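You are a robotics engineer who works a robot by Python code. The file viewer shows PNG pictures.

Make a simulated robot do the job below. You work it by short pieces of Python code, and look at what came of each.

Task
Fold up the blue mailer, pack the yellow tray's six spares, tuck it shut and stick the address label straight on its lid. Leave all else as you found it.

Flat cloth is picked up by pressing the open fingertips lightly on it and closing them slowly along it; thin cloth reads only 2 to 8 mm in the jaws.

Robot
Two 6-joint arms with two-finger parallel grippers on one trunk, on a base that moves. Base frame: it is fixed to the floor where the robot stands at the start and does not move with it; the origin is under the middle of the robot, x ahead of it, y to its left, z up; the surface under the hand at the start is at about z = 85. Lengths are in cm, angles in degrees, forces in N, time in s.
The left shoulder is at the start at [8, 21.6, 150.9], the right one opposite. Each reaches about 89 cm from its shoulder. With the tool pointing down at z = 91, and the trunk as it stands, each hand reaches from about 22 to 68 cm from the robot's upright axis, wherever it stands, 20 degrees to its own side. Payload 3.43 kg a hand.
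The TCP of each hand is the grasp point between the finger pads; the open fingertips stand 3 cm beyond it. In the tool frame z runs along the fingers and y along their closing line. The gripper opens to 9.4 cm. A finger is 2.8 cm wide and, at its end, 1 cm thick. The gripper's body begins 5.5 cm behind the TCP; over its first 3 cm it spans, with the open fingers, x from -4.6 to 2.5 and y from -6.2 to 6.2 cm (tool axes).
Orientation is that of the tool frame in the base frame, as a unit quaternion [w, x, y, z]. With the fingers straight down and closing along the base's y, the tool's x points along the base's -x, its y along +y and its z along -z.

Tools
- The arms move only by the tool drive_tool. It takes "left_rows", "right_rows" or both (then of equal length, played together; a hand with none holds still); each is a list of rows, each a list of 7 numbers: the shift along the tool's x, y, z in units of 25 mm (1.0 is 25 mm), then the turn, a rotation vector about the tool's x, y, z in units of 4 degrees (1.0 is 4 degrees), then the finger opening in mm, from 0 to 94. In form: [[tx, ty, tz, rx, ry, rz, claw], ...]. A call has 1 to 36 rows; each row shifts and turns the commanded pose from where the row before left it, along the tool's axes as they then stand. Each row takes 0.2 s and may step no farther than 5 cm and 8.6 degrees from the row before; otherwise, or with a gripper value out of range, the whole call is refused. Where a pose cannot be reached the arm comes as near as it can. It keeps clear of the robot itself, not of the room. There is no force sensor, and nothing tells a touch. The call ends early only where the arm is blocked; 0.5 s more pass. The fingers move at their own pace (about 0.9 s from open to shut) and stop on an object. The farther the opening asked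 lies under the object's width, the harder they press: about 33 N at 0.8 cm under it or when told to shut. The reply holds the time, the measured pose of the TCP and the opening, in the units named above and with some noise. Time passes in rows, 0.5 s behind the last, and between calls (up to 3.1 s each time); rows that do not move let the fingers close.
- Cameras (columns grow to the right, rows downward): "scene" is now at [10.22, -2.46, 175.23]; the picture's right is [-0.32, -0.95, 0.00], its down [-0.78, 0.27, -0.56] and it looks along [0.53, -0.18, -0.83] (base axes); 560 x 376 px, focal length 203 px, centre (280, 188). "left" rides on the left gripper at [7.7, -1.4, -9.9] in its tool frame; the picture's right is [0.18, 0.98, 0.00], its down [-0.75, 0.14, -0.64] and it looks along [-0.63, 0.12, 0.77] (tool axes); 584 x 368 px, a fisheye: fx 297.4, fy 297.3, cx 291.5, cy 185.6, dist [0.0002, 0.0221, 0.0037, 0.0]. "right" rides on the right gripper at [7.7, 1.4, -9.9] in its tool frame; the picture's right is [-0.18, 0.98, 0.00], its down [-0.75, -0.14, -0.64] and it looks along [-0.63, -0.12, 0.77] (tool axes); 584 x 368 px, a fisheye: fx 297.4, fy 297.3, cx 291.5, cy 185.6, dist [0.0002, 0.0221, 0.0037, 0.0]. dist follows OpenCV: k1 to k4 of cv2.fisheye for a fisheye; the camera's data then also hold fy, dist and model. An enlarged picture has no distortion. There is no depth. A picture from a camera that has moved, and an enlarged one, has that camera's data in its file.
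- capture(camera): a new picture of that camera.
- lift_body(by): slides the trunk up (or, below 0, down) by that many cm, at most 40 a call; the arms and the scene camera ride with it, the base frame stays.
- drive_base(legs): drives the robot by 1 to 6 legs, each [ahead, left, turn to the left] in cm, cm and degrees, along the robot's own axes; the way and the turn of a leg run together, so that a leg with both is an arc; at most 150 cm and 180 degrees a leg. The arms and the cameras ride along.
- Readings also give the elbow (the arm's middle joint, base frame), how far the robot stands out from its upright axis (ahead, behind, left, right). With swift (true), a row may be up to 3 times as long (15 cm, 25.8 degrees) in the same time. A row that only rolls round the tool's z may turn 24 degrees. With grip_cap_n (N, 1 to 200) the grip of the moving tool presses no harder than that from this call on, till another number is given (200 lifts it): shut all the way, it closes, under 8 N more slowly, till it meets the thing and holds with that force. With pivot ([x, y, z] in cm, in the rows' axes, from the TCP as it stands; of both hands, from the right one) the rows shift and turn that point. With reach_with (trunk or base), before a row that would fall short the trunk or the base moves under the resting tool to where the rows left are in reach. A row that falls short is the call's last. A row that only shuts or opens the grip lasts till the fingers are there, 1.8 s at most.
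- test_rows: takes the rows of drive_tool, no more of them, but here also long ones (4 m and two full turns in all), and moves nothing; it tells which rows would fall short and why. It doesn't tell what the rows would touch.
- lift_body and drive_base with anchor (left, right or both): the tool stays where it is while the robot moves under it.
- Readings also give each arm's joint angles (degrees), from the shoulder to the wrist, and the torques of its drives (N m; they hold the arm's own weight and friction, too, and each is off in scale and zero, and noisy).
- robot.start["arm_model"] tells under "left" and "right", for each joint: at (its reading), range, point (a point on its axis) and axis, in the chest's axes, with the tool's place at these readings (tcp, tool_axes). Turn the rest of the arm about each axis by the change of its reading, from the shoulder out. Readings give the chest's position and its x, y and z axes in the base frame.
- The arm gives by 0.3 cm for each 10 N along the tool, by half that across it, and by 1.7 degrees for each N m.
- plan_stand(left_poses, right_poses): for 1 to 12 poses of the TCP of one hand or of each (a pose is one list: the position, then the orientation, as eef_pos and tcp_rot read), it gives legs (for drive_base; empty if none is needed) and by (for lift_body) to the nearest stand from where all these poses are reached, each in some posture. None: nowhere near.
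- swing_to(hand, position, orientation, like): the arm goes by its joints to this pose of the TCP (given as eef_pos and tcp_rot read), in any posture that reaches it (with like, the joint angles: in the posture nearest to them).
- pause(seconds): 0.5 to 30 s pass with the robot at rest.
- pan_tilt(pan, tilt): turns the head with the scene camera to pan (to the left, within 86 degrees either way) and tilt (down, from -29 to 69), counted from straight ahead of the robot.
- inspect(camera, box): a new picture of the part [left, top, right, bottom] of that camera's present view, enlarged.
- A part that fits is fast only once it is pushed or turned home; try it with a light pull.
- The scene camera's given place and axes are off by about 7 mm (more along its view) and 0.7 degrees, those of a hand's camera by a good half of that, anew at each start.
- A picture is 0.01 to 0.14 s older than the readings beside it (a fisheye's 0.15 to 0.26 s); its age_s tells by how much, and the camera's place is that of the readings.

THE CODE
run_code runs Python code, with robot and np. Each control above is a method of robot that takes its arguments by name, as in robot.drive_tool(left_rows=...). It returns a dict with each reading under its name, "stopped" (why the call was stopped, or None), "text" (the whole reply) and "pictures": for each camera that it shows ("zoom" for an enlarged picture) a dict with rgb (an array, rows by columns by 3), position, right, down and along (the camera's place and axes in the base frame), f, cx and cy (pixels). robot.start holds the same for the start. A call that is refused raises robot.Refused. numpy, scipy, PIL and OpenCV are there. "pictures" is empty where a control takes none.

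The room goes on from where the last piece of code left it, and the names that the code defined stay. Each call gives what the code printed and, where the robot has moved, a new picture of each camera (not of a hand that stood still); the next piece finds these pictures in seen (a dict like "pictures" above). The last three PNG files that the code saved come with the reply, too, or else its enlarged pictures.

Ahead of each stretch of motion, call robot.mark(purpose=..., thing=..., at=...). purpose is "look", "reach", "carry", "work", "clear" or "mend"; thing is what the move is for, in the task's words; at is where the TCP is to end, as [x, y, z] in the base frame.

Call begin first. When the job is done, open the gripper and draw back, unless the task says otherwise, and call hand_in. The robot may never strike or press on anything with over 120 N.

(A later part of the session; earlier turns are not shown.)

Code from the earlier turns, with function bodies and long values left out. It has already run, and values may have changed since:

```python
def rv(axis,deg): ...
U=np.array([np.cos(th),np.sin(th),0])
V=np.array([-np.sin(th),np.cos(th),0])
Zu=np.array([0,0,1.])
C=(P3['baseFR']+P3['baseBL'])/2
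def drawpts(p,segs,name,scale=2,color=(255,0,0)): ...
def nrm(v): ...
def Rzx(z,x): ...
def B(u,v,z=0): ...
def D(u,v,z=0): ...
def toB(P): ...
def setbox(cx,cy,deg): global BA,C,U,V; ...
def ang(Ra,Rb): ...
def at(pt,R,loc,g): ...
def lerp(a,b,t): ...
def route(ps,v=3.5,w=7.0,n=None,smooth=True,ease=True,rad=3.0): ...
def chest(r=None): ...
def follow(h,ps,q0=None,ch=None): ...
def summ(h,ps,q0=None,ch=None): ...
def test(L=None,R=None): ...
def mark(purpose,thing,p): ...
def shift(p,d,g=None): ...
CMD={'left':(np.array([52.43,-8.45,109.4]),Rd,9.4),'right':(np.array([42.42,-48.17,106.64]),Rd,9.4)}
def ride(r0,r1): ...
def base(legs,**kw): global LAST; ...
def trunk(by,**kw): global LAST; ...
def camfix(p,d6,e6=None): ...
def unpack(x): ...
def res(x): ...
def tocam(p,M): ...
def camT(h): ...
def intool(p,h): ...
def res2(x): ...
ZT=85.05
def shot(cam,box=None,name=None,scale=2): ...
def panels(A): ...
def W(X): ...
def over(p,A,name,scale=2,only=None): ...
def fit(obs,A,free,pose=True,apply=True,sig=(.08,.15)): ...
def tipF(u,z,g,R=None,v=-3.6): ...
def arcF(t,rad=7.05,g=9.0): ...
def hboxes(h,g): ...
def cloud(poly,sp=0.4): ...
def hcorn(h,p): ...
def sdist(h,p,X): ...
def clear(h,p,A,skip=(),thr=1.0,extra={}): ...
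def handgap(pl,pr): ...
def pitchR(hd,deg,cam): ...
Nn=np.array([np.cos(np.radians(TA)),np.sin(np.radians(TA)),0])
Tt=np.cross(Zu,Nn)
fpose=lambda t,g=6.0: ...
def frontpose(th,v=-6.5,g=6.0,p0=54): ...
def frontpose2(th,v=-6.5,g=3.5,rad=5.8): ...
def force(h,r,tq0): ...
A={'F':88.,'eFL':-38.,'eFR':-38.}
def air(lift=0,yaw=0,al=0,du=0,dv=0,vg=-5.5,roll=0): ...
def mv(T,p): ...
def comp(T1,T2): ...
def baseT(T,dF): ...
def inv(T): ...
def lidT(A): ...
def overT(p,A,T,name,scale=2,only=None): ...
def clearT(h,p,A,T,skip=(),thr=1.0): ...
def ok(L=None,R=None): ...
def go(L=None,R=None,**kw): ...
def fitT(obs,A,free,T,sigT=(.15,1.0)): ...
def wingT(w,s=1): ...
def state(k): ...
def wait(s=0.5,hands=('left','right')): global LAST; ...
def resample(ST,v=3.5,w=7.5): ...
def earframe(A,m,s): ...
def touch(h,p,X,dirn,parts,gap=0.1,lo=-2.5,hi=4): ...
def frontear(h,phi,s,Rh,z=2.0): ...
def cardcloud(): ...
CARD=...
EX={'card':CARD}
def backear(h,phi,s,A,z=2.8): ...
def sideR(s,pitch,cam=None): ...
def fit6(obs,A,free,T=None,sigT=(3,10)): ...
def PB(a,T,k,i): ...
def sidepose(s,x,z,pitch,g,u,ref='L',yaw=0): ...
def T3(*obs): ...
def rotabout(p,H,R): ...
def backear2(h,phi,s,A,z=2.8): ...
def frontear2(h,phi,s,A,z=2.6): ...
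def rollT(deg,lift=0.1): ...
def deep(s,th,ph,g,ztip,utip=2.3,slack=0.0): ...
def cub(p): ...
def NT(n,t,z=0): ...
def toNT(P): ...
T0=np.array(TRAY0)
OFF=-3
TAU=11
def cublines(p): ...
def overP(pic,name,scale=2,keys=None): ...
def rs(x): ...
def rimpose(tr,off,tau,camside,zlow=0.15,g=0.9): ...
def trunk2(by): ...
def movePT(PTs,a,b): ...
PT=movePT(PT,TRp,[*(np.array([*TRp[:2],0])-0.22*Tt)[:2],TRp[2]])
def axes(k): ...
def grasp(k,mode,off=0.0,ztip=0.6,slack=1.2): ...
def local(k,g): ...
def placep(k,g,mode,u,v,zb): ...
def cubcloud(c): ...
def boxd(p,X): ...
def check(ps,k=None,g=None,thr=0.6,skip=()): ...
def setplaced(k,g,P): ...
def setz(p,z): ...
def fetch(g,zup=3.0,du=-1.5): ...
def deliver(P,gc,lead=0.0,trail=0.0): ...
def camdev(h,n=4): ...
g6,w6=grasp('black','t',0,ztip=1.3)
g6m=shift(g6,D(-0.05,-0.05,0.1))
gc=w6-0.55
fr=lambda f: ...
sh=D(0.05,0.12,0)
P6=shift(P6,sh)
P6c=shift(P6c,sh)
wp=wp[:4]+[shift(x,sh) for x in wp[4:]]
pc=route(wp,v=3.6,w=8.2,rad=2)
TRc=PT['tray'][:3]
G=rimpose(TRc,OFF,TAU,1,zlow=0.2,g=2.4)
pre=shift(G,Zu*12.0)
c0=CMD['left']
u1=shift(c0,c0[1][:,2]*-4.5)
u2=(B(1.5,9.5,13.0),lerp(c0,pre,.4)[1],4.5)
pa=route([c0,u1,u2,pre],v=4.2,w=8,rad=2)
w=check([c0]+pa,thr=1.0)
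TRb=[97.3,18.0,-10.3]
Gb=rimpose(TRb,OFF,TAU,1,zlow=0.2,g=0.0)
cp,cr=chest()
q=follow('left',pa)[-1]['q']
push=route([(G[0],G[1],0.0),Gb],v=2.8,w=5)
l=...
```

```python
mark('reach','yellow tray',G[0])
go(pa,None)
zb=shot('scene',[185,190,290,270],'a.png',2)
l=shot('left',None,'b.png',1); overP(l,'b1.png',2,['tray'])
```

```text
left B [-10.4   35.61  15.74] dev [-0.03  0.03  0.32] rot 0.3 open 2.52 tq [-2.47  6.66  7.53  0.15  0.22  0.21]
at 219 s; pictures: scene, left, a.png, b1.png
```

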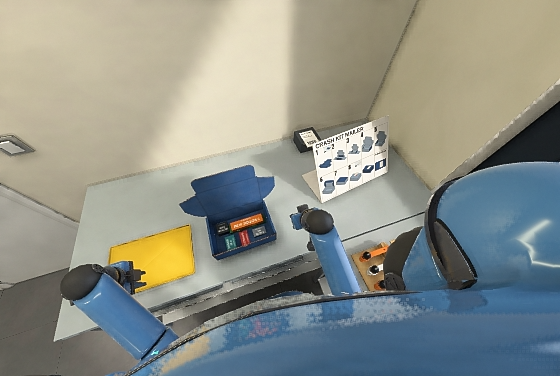

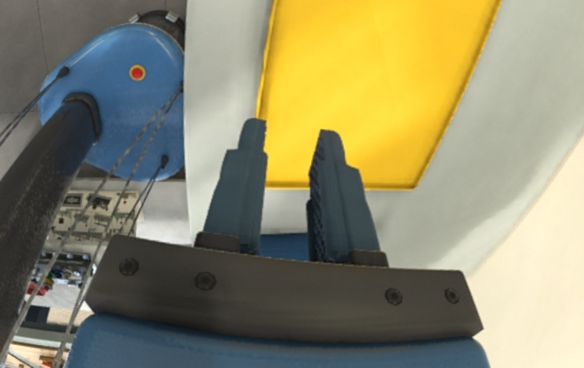

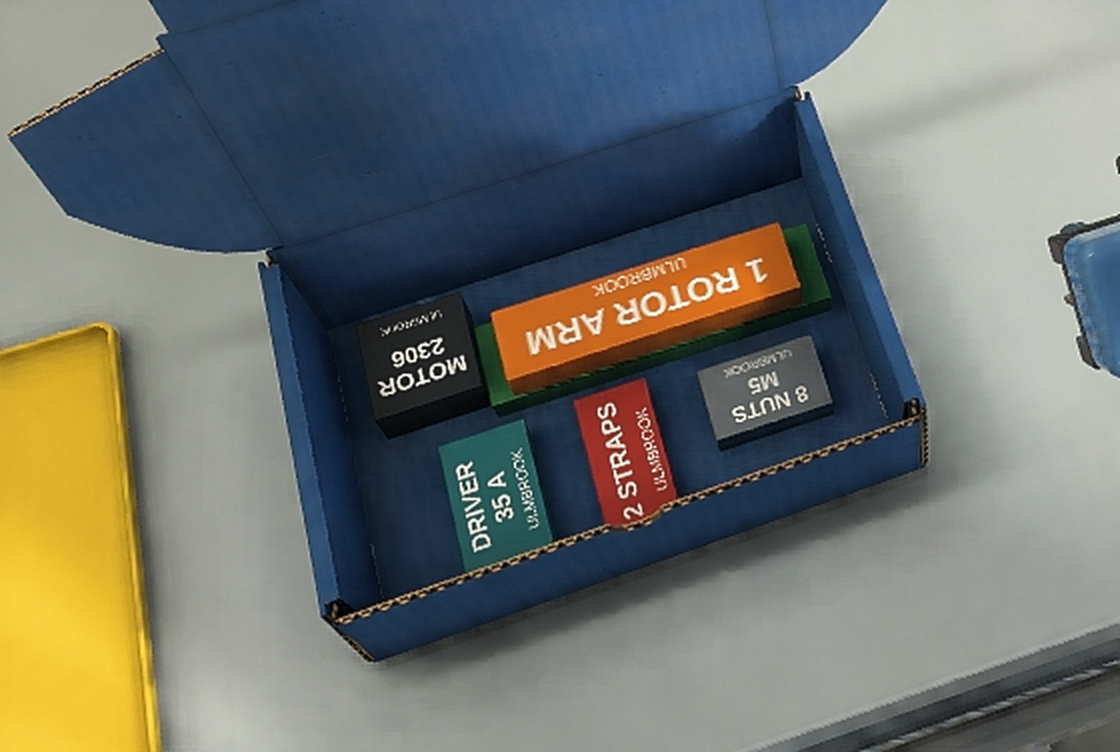

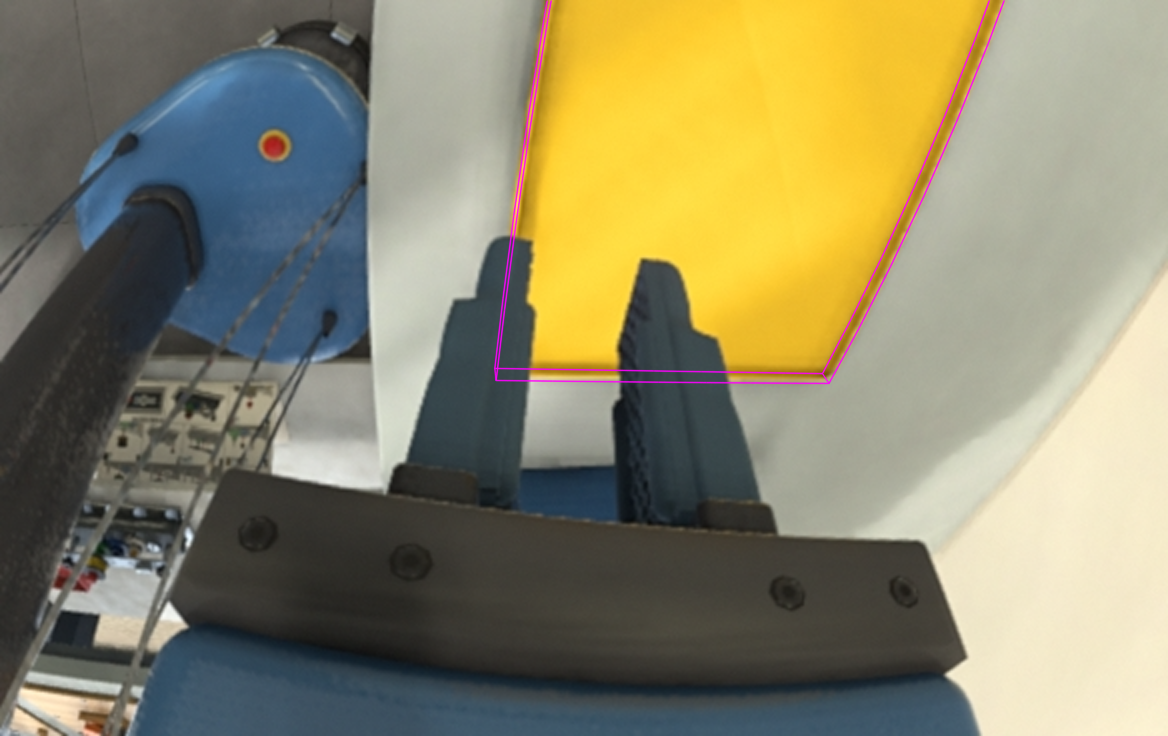

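```python
CMD['left']=shift(CMD['left'],0.15*Zu)
trunk2(-10)
G=rimpose(TRc,OFF,TAU,1,zlow=0.2,g=2.0); Gc=(G[0],G[1],0.0)
go(route([CMD['left'],G],n=3)+[Gc],None)
l=shot('left',[200,40,400,200],'b.png',1)
```

```text
None [9.37, -1.86, -10.9] [9.14, -1.92, 136.86]
left B [-10.37  35.62   5.7 ] dev [ 0.01  0.12 -0.02] rot 0.3 open 2.52 tq [-2.22  5.89  7.51  0.19  0.29  0.19]
right B [ -7.97 -22.18   6.75] dev [-0.15  0.14  0.06] rot 0.2 open 3.04 tq [ 0.07  1.1   8.15 -0.02  0.86  0.02]
left B [-10.42  35.55   3.41] dev [-0.05 -0.03 -0.01] rot 0.5 open 0.36 tq [-3.05  6.59  7.98  0.13  0.22  0.23]
at 222 s; pictures: scene, right, left, b.png
```

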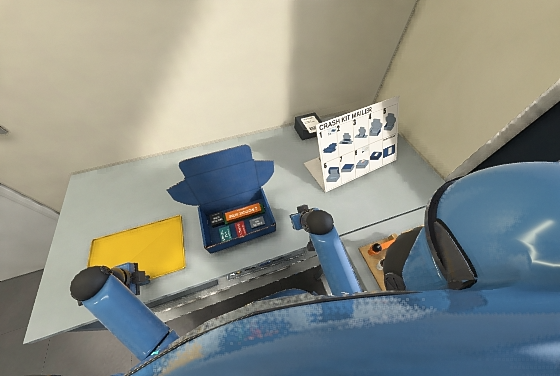

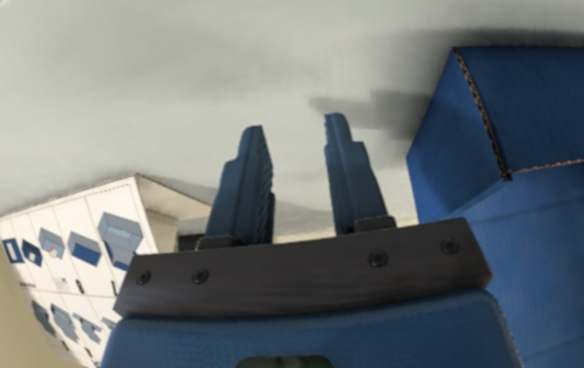

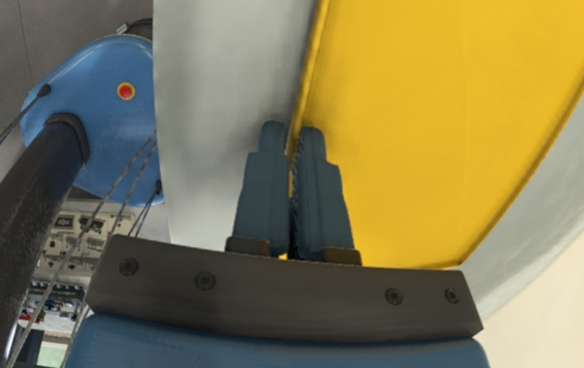

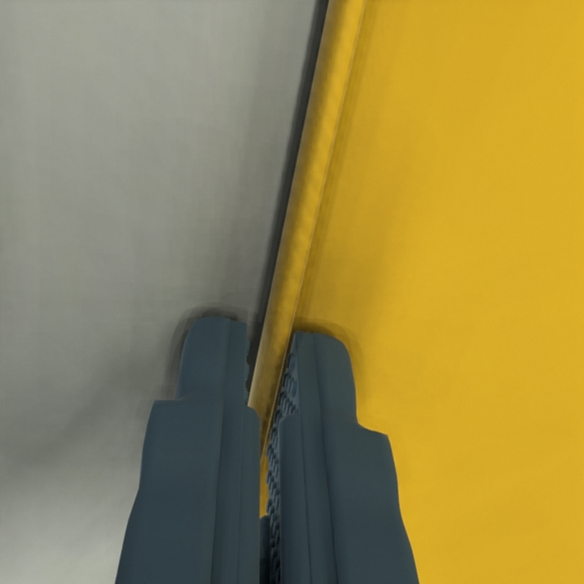

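```python
push=route([Gc,Gb],v=2.8,w=5)
mark('carry','yellow tray',Gb[0])
go(push+[Gb,(Gb[0],Gb[1],2.2)],None)
PT['tray'][:3]=TRb
l=shot('left',None,'b.png',1); overP(l,'b1.png',2,['tray'])
```

```text
left B [25.2  31.18  3.45] dev [-0.1   0.02  0.03] rot 0.5 open 2.23 tq [-2.59 20.67  8.5  -0.07  0.3   0.19]
at 226 s; pictures: scene, left, b1.png
```

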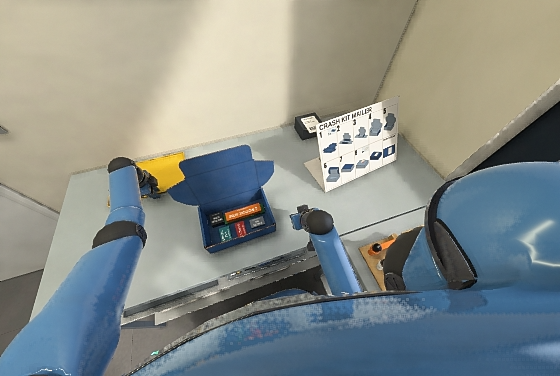

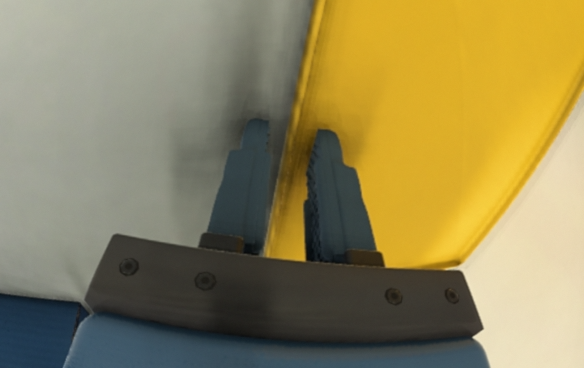

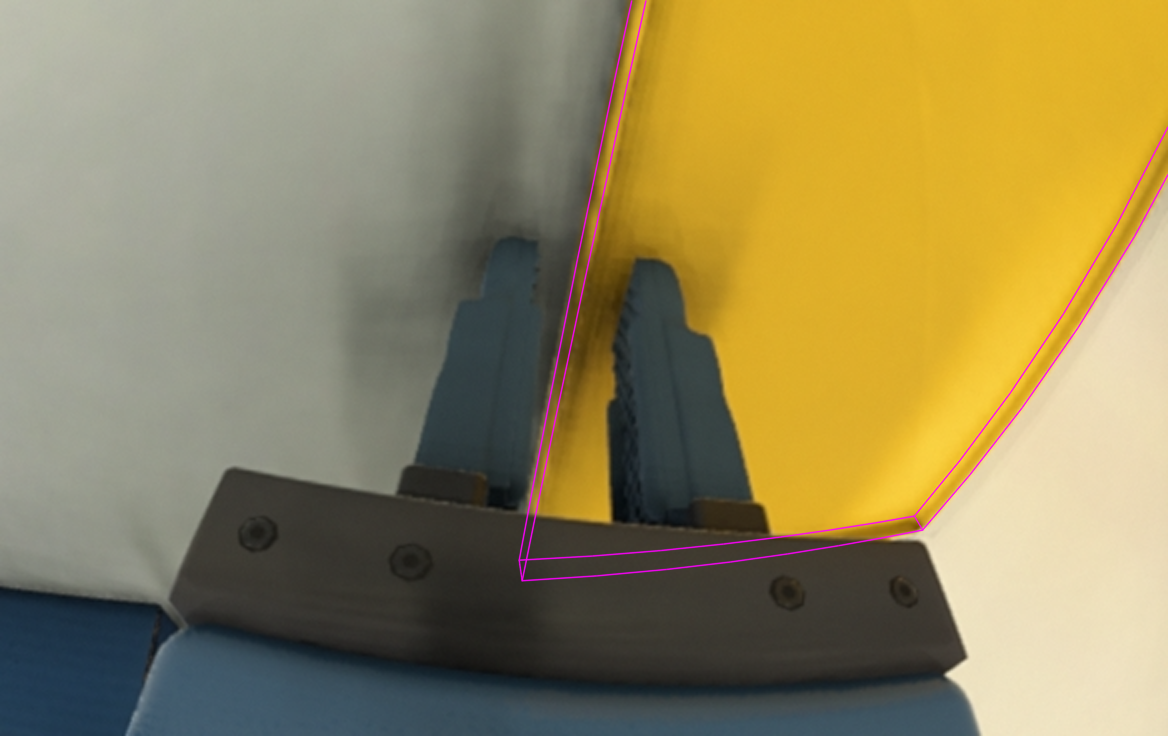

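```python
def wingframe(A,s):
    P=W(panels(A)['w'+('L' if s>0 else 'R')]); ea=nrm(P[6]-P[0]); ed=P[5]-P[0]; ed=nrm(ed-(ed@ea)*ea); en=np.cross(ea,ed)*s
    return P[0]-0.2*ea-0.08*en,ea,ed,en
def wingpose(A,s,psi,depth=4.5,side=0.3,g=0.0):
    o,ea,ed,en=wingframe(A,s); t=np.radians(psi); z=-(ed*np.cos(t)+ea*np.sin(t)); x=ea*np.cos(t)-ed*np.sin(t)
    return at(o+12.55*ea+6.8*ed+z*depth+x*side,Rzx(z,x),(0,0,3),g)
def wA(D_,w): a=dict(A); a.update(D=D_,wL=w,wR=w); return a
def armgap(o,X,r=4.8):
    d=9e9
    for x in o:
        for t in np.linspace(0,1,8): d=min(d,np.linalg.norm(X-(x['elbow']*(1-t)+x['wrist']*t),axis=1).min()-r)
    return d
cp,cr=chest(); cp0=np.array([9.2,-1.83,147.0])
print(len(CARD),toNT(CARD[np.argmax(CARD@Tt+CARD[:,2]*0.3)]))
for dz in (0,4):
 for psi in (30,40,50):
  seq=[wA(0.5+0.15*max(0,w),w) for w in np.linspace(-4,93,15)]+[wA(d,93) for d in np.linspace(14.5,44,6)[1:]]
  for s_,h,q0 in ((1,'left',[20,30,0,50,60,-100,90.]),(-1,'right',[-20,30,0,50,-60,-100,-90.])):
    ps=[wingpose(a,s_,psi) for a in seq]
    q=follow(h,[ps[0]]*3,np.array(q0),(cp0+dz*Zu,cr))[-1]['q']
    print(dz,psi,end=' '); o=summ(h,ps,q,(cp0+dz*Zu,cr))
    if s_<0: print('    card',round(armgap(o,CARD),1),min(min(sdist(h,p,CARD).values()) for p in ps).__round__(1),'wrist n end',round(o[-1]['wrist']@Nn,1), clear(h,ps[-1],seq[-1],skip=('wR',),thr=1.5))
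```

```text
1500 [ 71.43 -34.63  28.04]
0 30 left 20 rows err 0.01 margin -145@19 dq 29 elbowz 111 wristz 95 minJ6 28 q@ [ -33.  -20.   86. -130.  -49.  317.] qend [ -33.  -20.   86. -130.  -49.  317.]
0 30 right 20 rows err 0.01 margin -101@0 dq 28 elbowz 111 wristz 95 minJ6 29 q@ [  13.   28.   66.   60. -109. -273.] qend [ -38.  -18.   85. -126.  -51.  -47.]
    card -0.8 -1.4 wrist n end 32.9 ['F/dark 0.31', 'eFR/dark 0.47', 'oR/dark 0.15', 'sR/dark 0.29', 'iR/dark 0.23']
0 40 left 20 rows err 0.01 margin -130@19 dq 20 elbowz 111 wristz 99 minJ6 33 q@ [ -33.  -23.   94. -114.  -40.  302.] qend [ -33.  -23.   94. -114.  -40.  302.]
0 40 right 20 rows err 0.01 margin -98@0 dq 18 elbowz 111 wristz 99 minJ6 37 q@ [  11.   27.   72.   51. -110. -270.] qend [ -38.  -21.   93. -110.  -43.  -61.]
    card 1.7 1.1 wrist n end 32.7 ['F/dark 1.12', 'eFR/dark 1.29', 'oR/dark 0.97', 'sR/dark 1.24', 'iR/dark 1.18']
0 50 left 20 rows err 0.01 margin -108@19 dq 20 elbowz 111 wristz 102 minJ6 34 q@ [-32. -25. 102. -91. -34. 280.] qend [-32. -25. 102. -91. -34. 280.]
0 50 right 20 rows err 0.01 margin -97@0 dq 18 elbowz 111 wristz 102 minJ6 37 q@ [   8.   27.   77.   42. -111. -269.] qend [-37. -23. 101. -89. -38. -81.]
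    card 4.7 4.2 wrist n end 33.0 []
4 30 left 20 rows err 0.01 margin -152@19 dq 37 elbowz 115 wristz 95 minJ6 21 q@ [ -33.  -16.   74. -134.  -54.  324.] qend [ -33.  -16.   74. -134.  -54.  324.]
4 30 right 20 rows err 0.01 margin -108@0 dq 35 elbowz 115 wristz 95 minJ6 22 q@ [  13.   29.   57.   58. -105. -280.] qend [ -38.  -14.   73. -131.  -56.  -39.]
    card -0.8 -1.4 wrist n end 32.9 ['F/dark 0.31', 'eFR/dark 0.47', 'oR/dark 0.15', 'sR/dark 0.29', 'iR/dark 0.23']
4 40 left 20 rows err 0.01 margin -139@19 dq 22 elbowz 115 wristz 99 minJ6 32 q@ [ -33.  -20.   84. -121.  -43.  311.] qend [ -33.  -20.   84. -121.  -43.  311.]
4 40 right 20 rows err 0.01 margin -104@0 dq 21 elbowz 115 wristz 99 minJ6 35 q@ [  11.   27.   64.   49. -105. -276.] qend [ -38.  -18.   83. -117.  -46.  -52.]
    card 1.7 1.1 wrist n end 32.7 ['F/dark 1.12', 'eFR/dark 1.29', 'oR/dark 0.97', 'sR/dark 1.24', 'iR/dark 1.18']
4 50 left 20 rows err 0.01 margin -120@19 dq 21 elbowz 115 wristz 102 minJ6 32 q@ [ -32.  -22.   93. -101.  -35.  292.] qend [ -32.  -22.   93. -101.  -35.  292.]
4 50 right 20 rows err 0.01 margin -102@0 dq 19 elbowz 115 wristz 102 minJ6 36 q@ [   8.   26.   70.   40. -106. -274.] qend [-37. -20.  91. -98. -38. -70.]
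    card 4.7 4.2 wrist n end 33.0 []
at 226 s; pictures: none, as the robot has not moved
```

```python
def wingpose(A,s,psi,depth=4.5,side=0.3,g=0.0,cam=-1,back=0.0):
    o,ea,ed,en=wingframe(A,s); t=np.radians(psi); z=-(ed*np.cos(t)+ea*np.sin(t)); x=ea*np.cos(t)-ed*np.sin(t)
    return at(o+12.55*ea+6.8*ed+z*depth+x*side-en*back,Rzx(z,cam*x),(0,0,3),g)
o,ea,ed,en=wingframe(A,1); print(toB(o),en@U); o,ea,ed,en=wingframe(A,-1); print(toB(o),en@U)
for dz in (0,4):
 for psi in (45,50,55):
  seq=[wA(0.5+0.08*max(0,w-18),w) for w in np.linspace(18,93,12)]+[wA(d,93) for d in np.linspace(6.5,46,7)[1:]]
  for s_,h,q0 in ((1,'left',[20,30,0,50,-40,-100,-90.]),(-1,'right',[-20,30,0,50,40,-100,90.])):
    ps=[wingpose(seq[0],s_,psi,depth=-1.5,g=4,back=2.2)]+[wingpose(a,s_,psi) for a in seq]+[wingpose(seq[-1],s_,psi,depth=-0.8,g=2)]
    q=follow(h,[ps[0]]*3,np.array(q0),(cp0+dz*Zu,cr))[-1]['q']
    print(dz,psi,end=' '); o=summ(h,ps,q,(cp0+dz*Zu,cr))
    if s_<0: print('    card',round(armgap(o,CARD),1),min(min(sdist(h,p,CARD).values()) for p in ps).__round__(1),'wrist n end',round(o[-1]['wrist']@Nn,1),toNT(o[-1]['elbow']).round(), clear(h,ps[-2],seq[-1],skip=('wR',),thr=3))
```

```text
[ 8.85 11.76  7.87] -0.9946917223813074
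[  8.85 -11.76   7.87] -0.9964829705575687
0 45 left 20 rows err 0.01 margin 5@0 dq 23 elbowz 111 wristz 99 minJ6 34 q@ [  19.   20.   94.   47. -110.  -71.] qend [ -46.  -30.  100. -103.  -50.  115.]
0 45 right 20 rows err 0.01 margin 7@0 dq 20 elbowz 111 wristz 99 minJ6 37 q@ [  16.   20.   94.   47. -108.  -69.] qend [ -51.  -27.   98. -100.  -53.  113.]
    card 8.7 5.4 wrist n end 27.3 [  9. -32.  28.] ['F/rail 2.97', 'D/f+ 2.29', 'oR/rail 2.77', 'sR/rail 2.94', 'iR/rail 2.87', 'table/cam 2.69']
0 50 left 20 rows err 0.01 margin 3@0 dq 22 elbowz 111 wristz 101 minJ6 33 q@ [  17.   21.   96.   43. -112.  -69.] qend [-45. -31. 104. -94. -47. 107.]
0 50 right 20 rows err 0.01 margin 5@0 dq 20 elbowz 111 wristz 101 minJ6 37 q@ [  14.   21.   96.   42. -110.  -68.] qend [-50. -28. 103. -92. -50. 105.]
    card 9.4 5.9 wrist n end 27.5 [  8. -32.  28.] ['D/f+ 2.48']
0 55 left 20 rows err 0.01 margin 1@0 dq 23 elbowz 111 wristz 102 minJ6 34 q@ [  15.   21.   97.   38. -114.  -68.] qend [-44. -32. 109. -84. -45.  97.]
0 55 right 20 rows err 0.01 margin 2@0 dq 20 elbowz 111 wristz 102 minJ6 37 q@ [  12.   22.   96.   37. -113.  -67.] qend [-48. -29. 108. -83. -48.  96.]
    card 10.3 6.6 wrist n end 27.9 [  8. -32.  29.] ['D/f+ 2.70', 'oR/f- 2.65', 'sR/f- 2.71', 'iR/f- 2.64']
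4 45 left 20 rows err 0.01 margin 10@0 dq 23 elbowz 115 wristz 99 minJ6 32 q@ [  19.   18.   89.   46. -105.  -76.] qend [ -46.  -26.   90. -108.  -52.  124.]
4 45 right 20 rows err 0.01 margin 11@0 dq 21 elbowz 115 wristz 99 minJ6 35 q@ [  16.   18.   89.   46. -104.  -74.] qend [ -51.  -24.   89. -105.  -55.  121.]
    card 8.7 5.4 wrist n end 27.3 [ 10. -30.  31.] ['F/rail 2.97', 'D/f+ 2.29', 'oR/rail 2.77', 'sR/rail 2.94', 'iR/rail 2.87', 'table/cam 2.69']
4 50 left 20 rows err 0.01 margin 8@0 dq 24 elbowz 115 wristz 101 minJ6 32 q@ [  17.   19.   91.   41. -107.  -74.] qend [ -45.  -28.   95. -100.  -48.  116.]
4 50 right 20 rows err 0.01 margin 9@0 dq 21 elbowz 115 wristz 101 minJ6 36 q@ [  14.   19.   91.   41. -106.  -72.] qend [-50. -26.  94. -97. -51. 114.]
    card 9.4 5.9 wrist n end 27.5 [  9. -31.  32.] ['D/f+ 2.48']
4 55 left 20 rows err 0.01 margin 6@0 dq 23 elbowz 115 wristz 102 minJ6 32 q@ [  15.   19.   92.   36. -109.  -73.] qend [-44. -29. 100. -91. -45. 106.]
4 55 right 20 rows err 0.01 margin 8@0 dq 21 elbowz 115 wristz 102 minJ6 36 q@ [  12.   20.   92.   36. -107.  -71.] qend [-48. -27.  99. -89. -48. 105.]
    card 10.3 6.6 wrist n end 27.9 [  9. -31.  32.] ['D/f+ 2.70', 'oR/f- 2.65', 'sR/f- 2.71', 'iR/f- 2.64']
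at 226 s; pictures: none, as the robot has not moved
```

```python
mark('clear','yellow tray',CMD['left'][0]+13*Zu)
trunk2(13)
PSI=50; A0=wA(0.5,18)
WP={h:wingpose(A0,s_,PSI,depth=-1.6,g=4.2,back=2.2) for s_,h in ((1,'left'),(-1,'right'))}
cl,cr_=CMD['left'],CMD['right']
ml=lerp(cl,WP['left'],0.55); ml=(ml[0]+D(0,3.5,2.0),ml[1],ml[2])
mr=lerp(cr_,WP['right'],0.55); mr=(mr[0]+D(-2.5,-0.5,1.0),mr[1],mr[2])
pL=route([cl,ml,WP['left']],n=13); pR=route([cr_,mr,WP['right']],n=13)
summ('left',pL); o=summ('right',pR); print('card',armgap(o,CARD))
print([clear('left',a,A,thr=1.5) for a in pL]); print([clear('right',a,A,thr=1.5,extra=EX) for a in pR]); print(min(min(sdist('right',p,CARD).values()) for p in pR))
print(max(ang(a[1],b[1]) for a,b in zip(pR,pR[1:])),max(ang(a[1],b[1]) for a,b in zip(pL,pL[1:])))
zt2=shot('scene',[100,160,210,235],'a.png',1); drawpts(zt2,[np.c_[np.r_[T0,T0[:1]],np.full(5,ZT+1)]],'a2.png',2,(255,0,255))
```

```text
None [9.36, -1.86, -10.9] [9.21, -1.86, 149.82]
left B [25.14 31.16 16.49] dev [-0.2  -0.09  0.11] rot 0.5 open 2.23 tq [-2.61 21.63  7.84  0.08  0.12  0.2 ]
right B [ -7.98 -22.23  19.54] dev [-0.21 -0.07  0.04] rot 0.2 open 3.04 tq [ 0.23  0.94  8.47 -0.01  0.86 -0.01]
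left 13 rows err 0.00 margin 6@12 dq 7 elbowz 117 wristz 122 minJ6 77 q@ [  17.   19.   92.   42. -109.  -73.] qend [  17.   19.   92.   42. -109.  -73.]
right 13 rows err 0.00 margin 8@12 dq 8 elbowz 113 wristz 122 minJ6 78 q@ [  14.   19.   93.   41. -107.  -71.] qend [  14.   19.   93.   41. -107.  -71.]
card 10.41788915564922
[[], [], [], [], [], [], [], [], [], [], [], [], []]
[[], [], [], [], [], [], [], [], [], [], [], [], []]
5.907529244201583
6.333084280829026 3.9107370460442685
at 228 s; pictures: scene, right, left, a.png, a2.png
```

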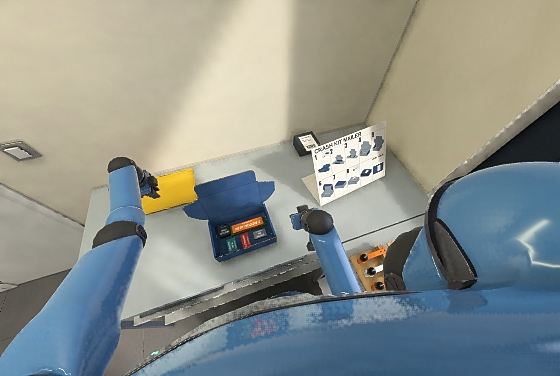

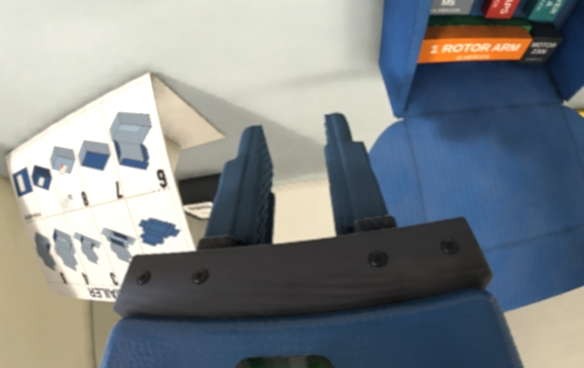

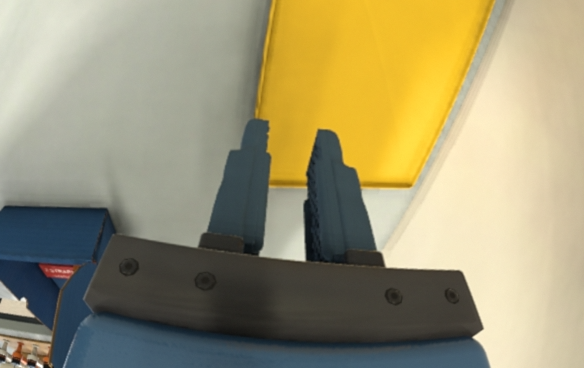

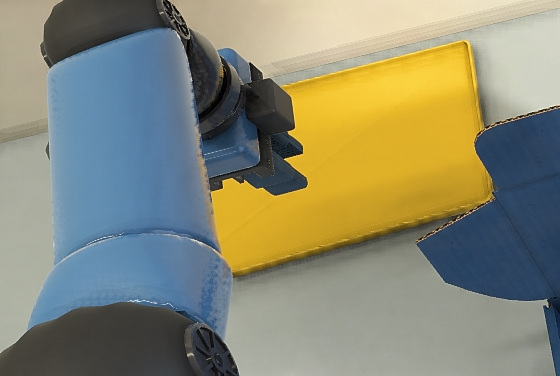

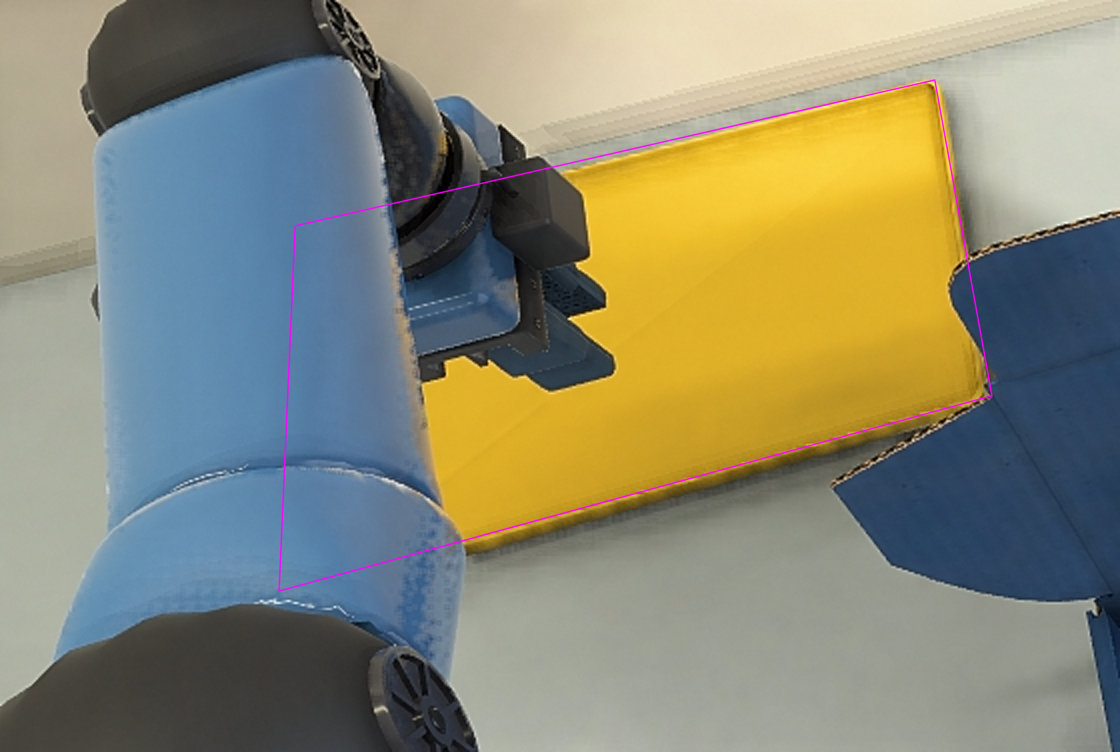

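```python
DR_hi2=shot('right',[120,60,260,250],'c.png',2); DS_hi=shot('scene',[280,115,340,170],'d.png',2)
pL=route([cl,ml,WP['left']],n=11); pR=route([cr_,mr,WP['right']],n=11)
mark('reach','lid wings of the mailer',WP['left'][0])
go(pL,pR)
l=shot('left',None,'b.png',2); over(l,A,'b2.png',2,only=['wL','D','T','oL','B','sL'])
r_=shot('right',None,'a.png',2); over(r_,A,'a2.png',2,only=['wR','D','T','oR','B','sR'])
import os; os.remove('a.png'); os.remove('b.png')
```

```text
left B [ 9.01 21.55 24.12] dev [-0.03  0.05 -0.04] rot 0.4 open 4.23 tq [-1.95 15.04  7.55  0.79  0.14  0.09]
right B [  8.78 -21.53  24.2 ] dev [-0.25 -0.03  0.04] rot 0.3 open 4.18 tq [ 0.26 13.23  8.09  0.62  0.38  0.1 ]
at 231 s; pictures: scene, right, left, d.png, b2.png, a2.png
```

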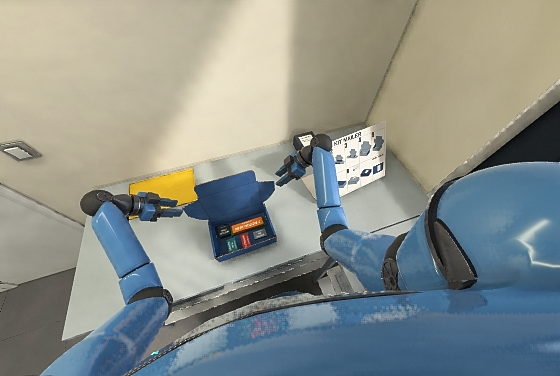

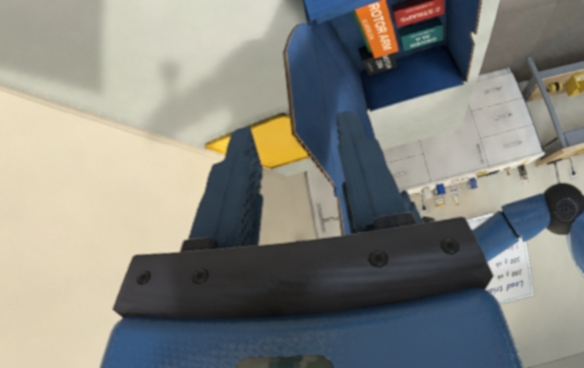

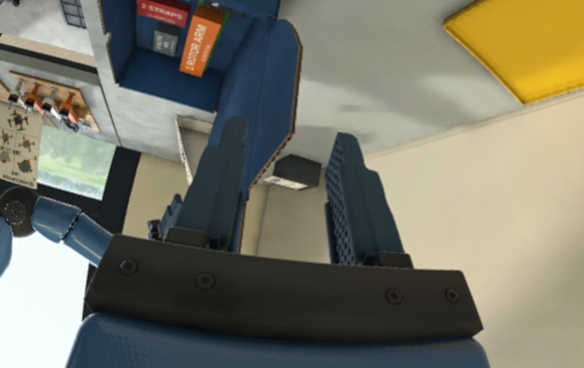

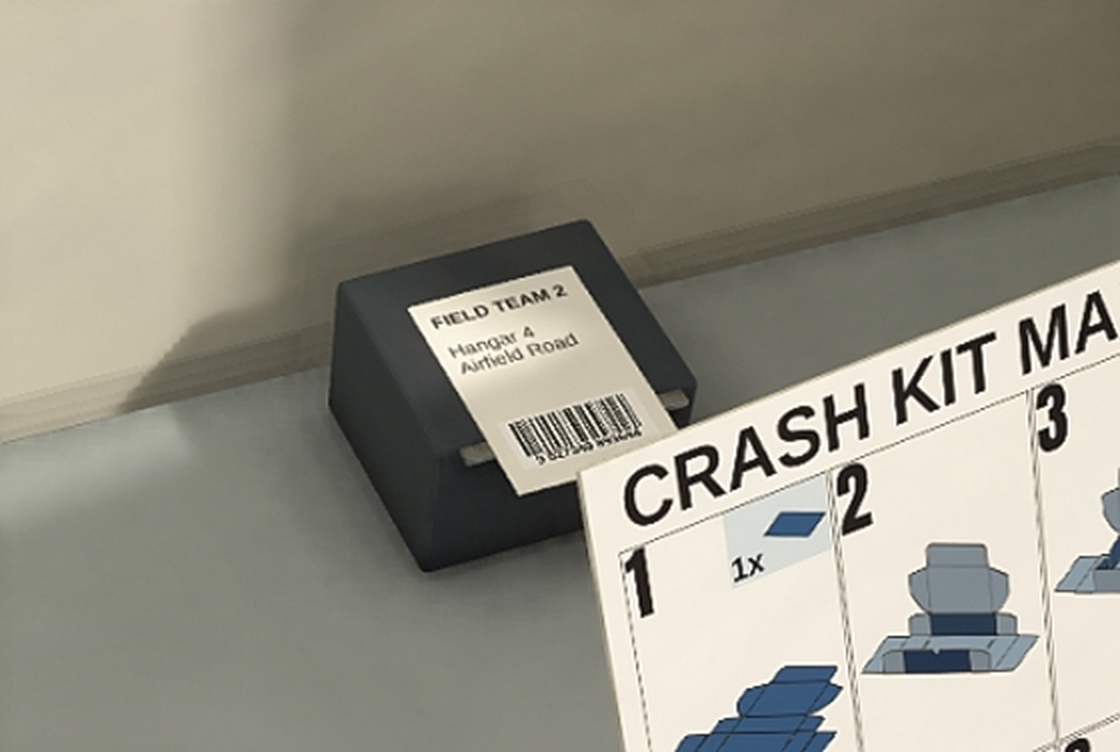

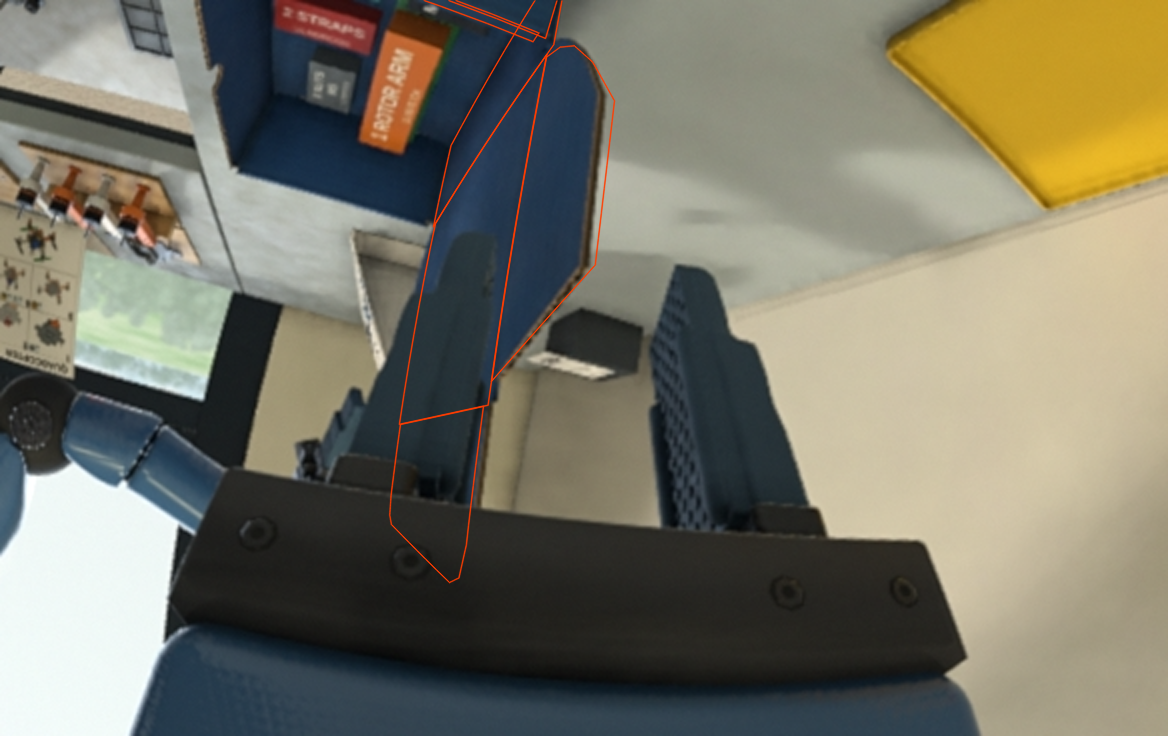

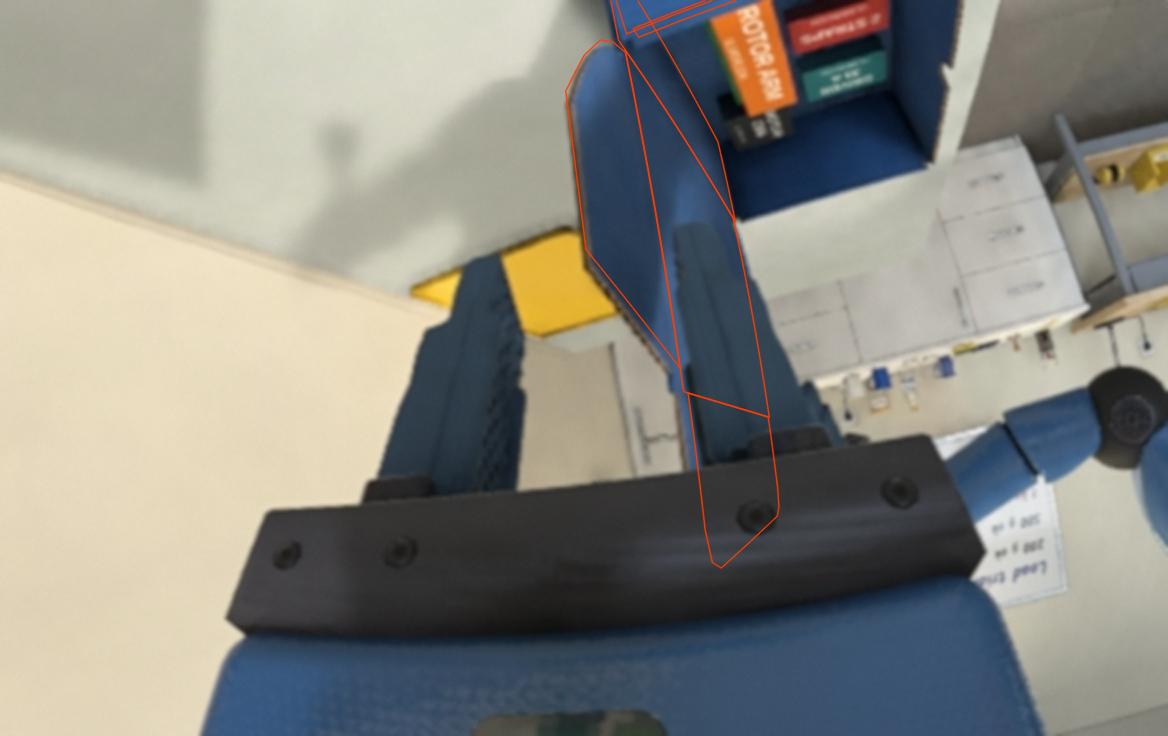

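```python
DL_side=shot('left',[255,145,335,205],'c.png',2)
lw=shot('left',[90,0,330,220],'b.png',2); over(lw,A,'b2.png',2,only=['wL','D','F','B'])
rw=shot('right',[260,0,500,220],'a.png',2); over(rw,A,'a2.png',2,only=['wR','D','F','B'])
os.remove('a.png'); os.remove('b.png')
```

```text
at 231 s; pictures: c.png, b2.png, a2.png
```

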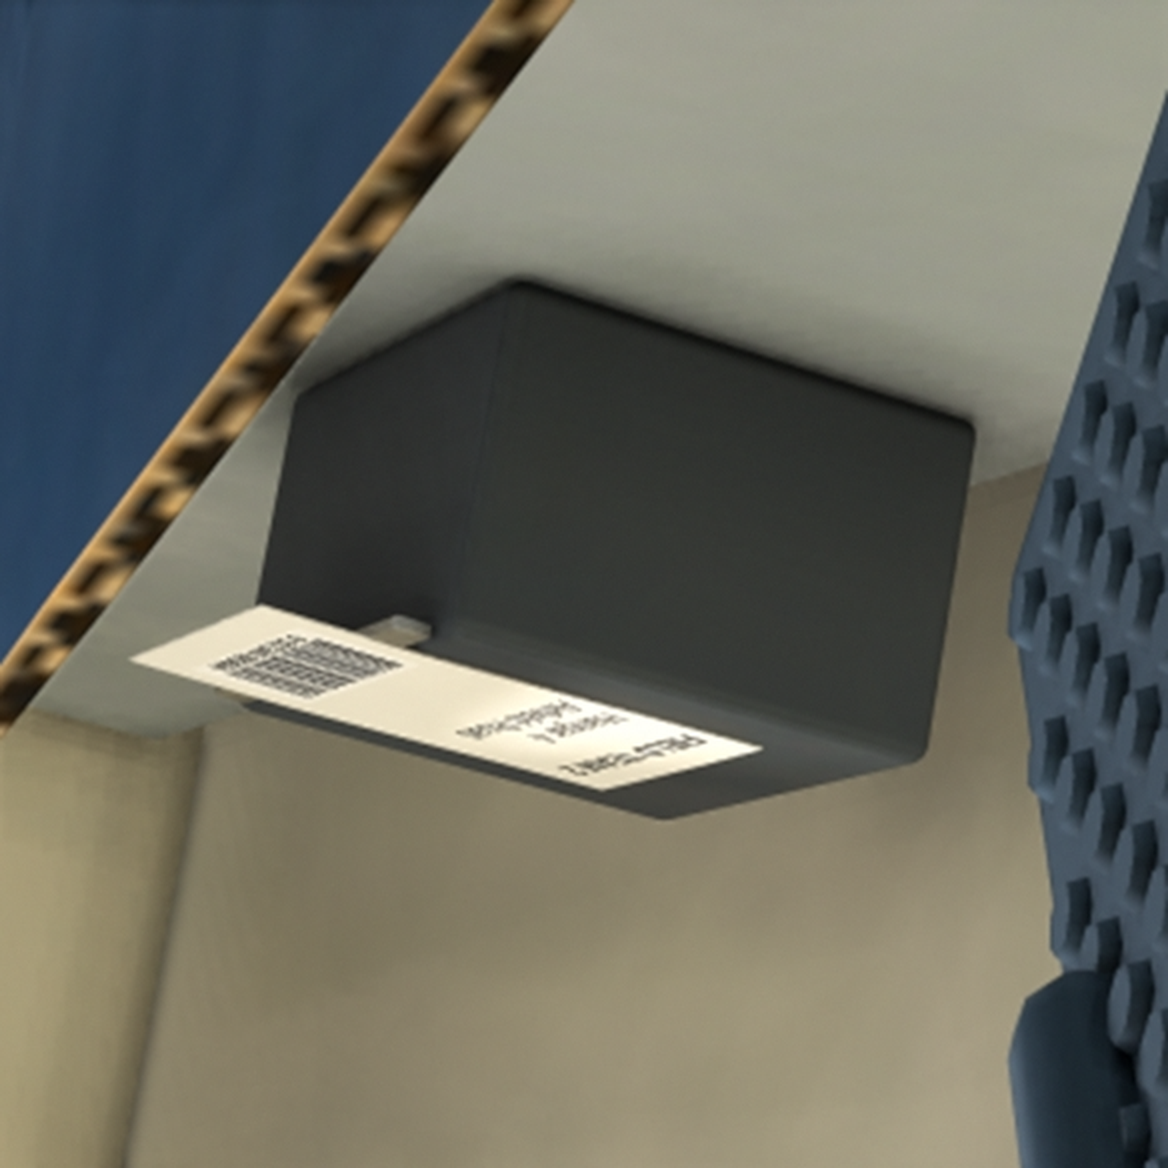

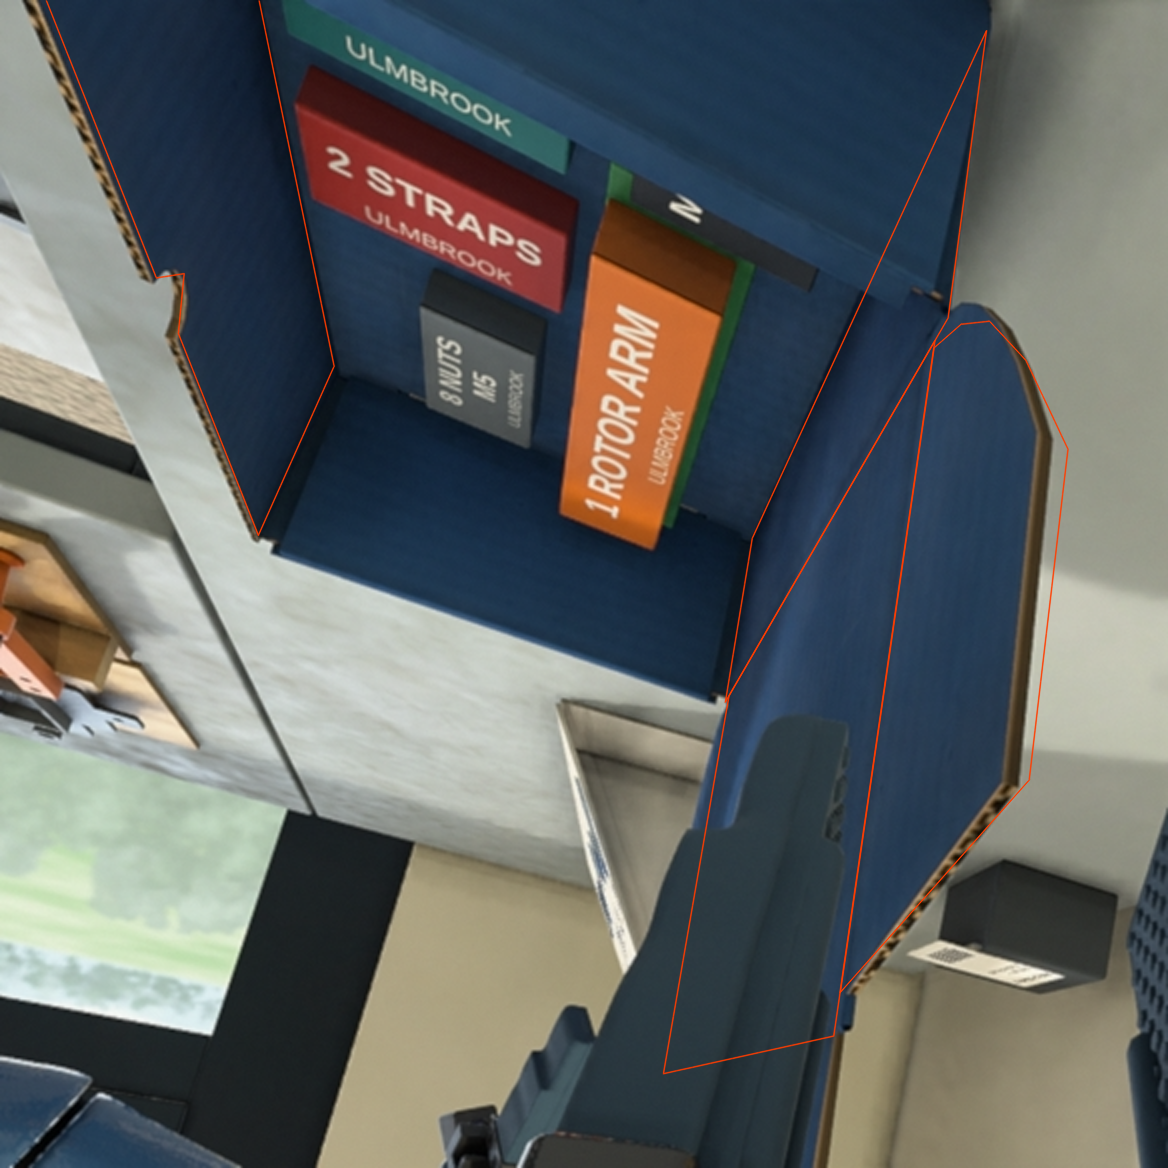

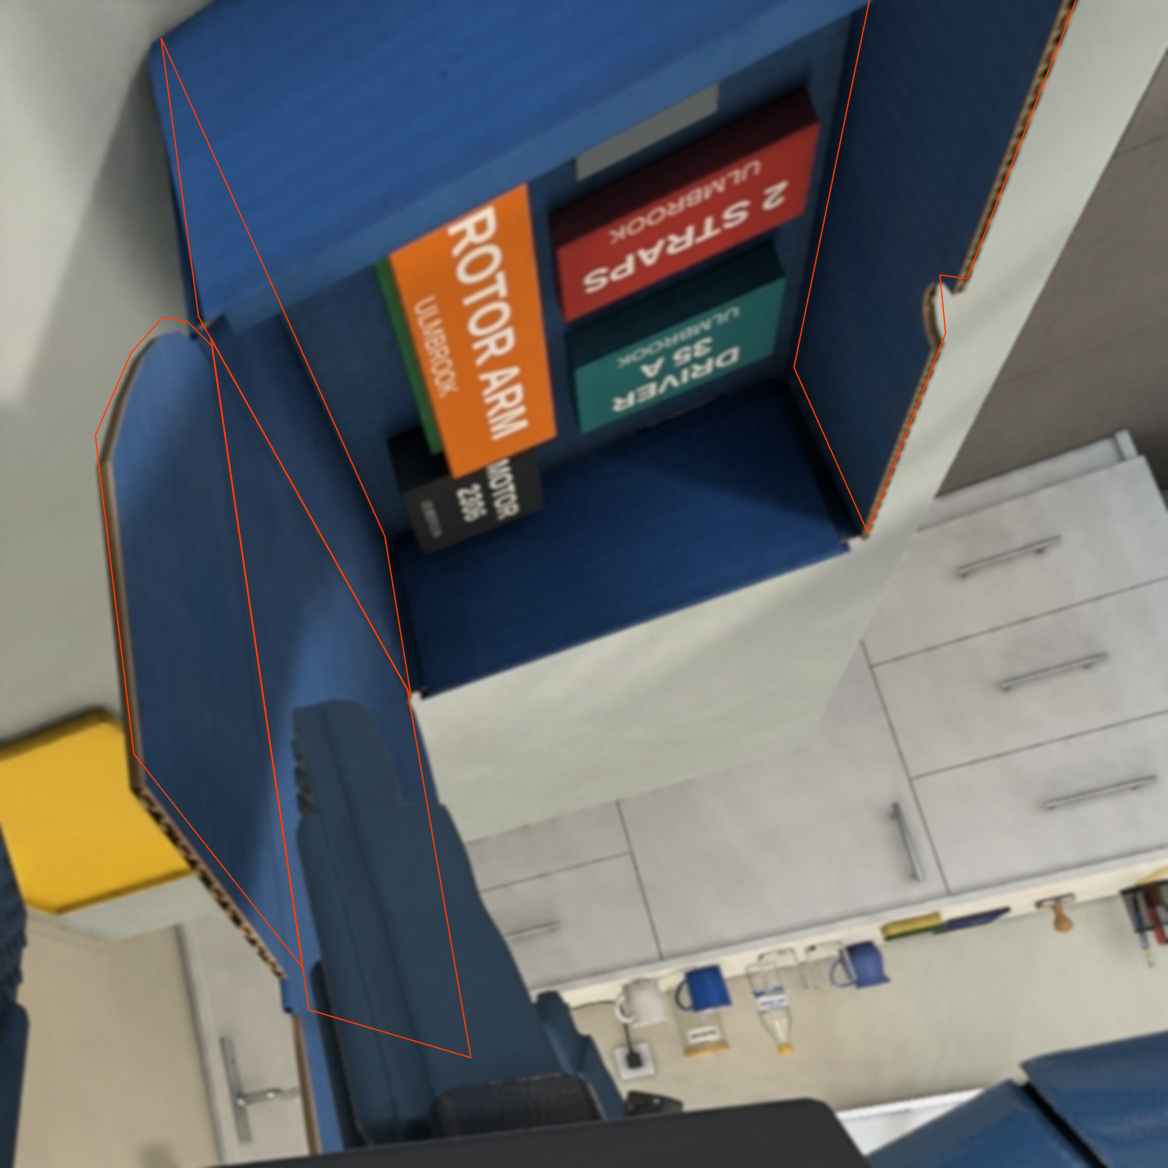

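```python
obs=[(lw,2,[('wL',5,1008,785),('wL',4,1037,437),('wL',6,848,990),('F',1,260,540),('F',4,157,278),('F',2,177,343),('B',1,724,697)]),
(rw,2,[('wR',5,143,785),('wR',4,112,463),('wR',6,288,972),('F',5,864,535),('F',2,957,290),('F',4,934,350),('B',2,412,694)])]
s=fit(obs,A,['F','B','D','wL','wR']); print(s.x[8:].round(2))
```

```text
pose [55.76 -9.06 -9.55] moved [0.55 0.11 0.53] +- [1.08 0.22 0.19] {'F': (83.4, 8.1), 'B': (90.3, 7.9), 'D': (-5.4, 7.9), 'wL': (-0.8, 0.7), 'wR': (0.3, 0.7)} maxres 4.3
[ 0.1  -0.12 -0.1  -0.    0.09  0.02 -0.04 -0.23 -0.18 -0.08  0.03  0.14]
at 231 s; pictures: none, as the robot has not moved
```

```python
setbox(55.21,-9.17,-10.08); A.update(F=86.7,B=85.9,D=0.5)
s=fit(obs,A,['D','wL','wR']); print(s.x[6:].round(2), toNT(C))
over(camfix(lw,s.x[6:12]),A,'b2.png',1,only=['wL','D','F','B','base','oL']); over(camfix(rw,s.x[12:18]),A,'a2.png',1,only=['wR','D','F','B','base','oR'])
```

```text
pose [55.21 -9.   -9.55] moved [0.   0.17 0.53] +- [0.17 0.2  0.18] {'D': (-0.7, 0.3), 'wL': (-0.8, 0.7), 'wR': (0.3, 0.7)} maxres 5.2
[ 0.08 -0.06 -0.19  0.01  0.07  0.01 -0.05 -0.16 -0.37 -0.07  0.02  0.15] [55.92  1.5   0.  ]
at 231 s; pictures: b2.png, a2.png
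```

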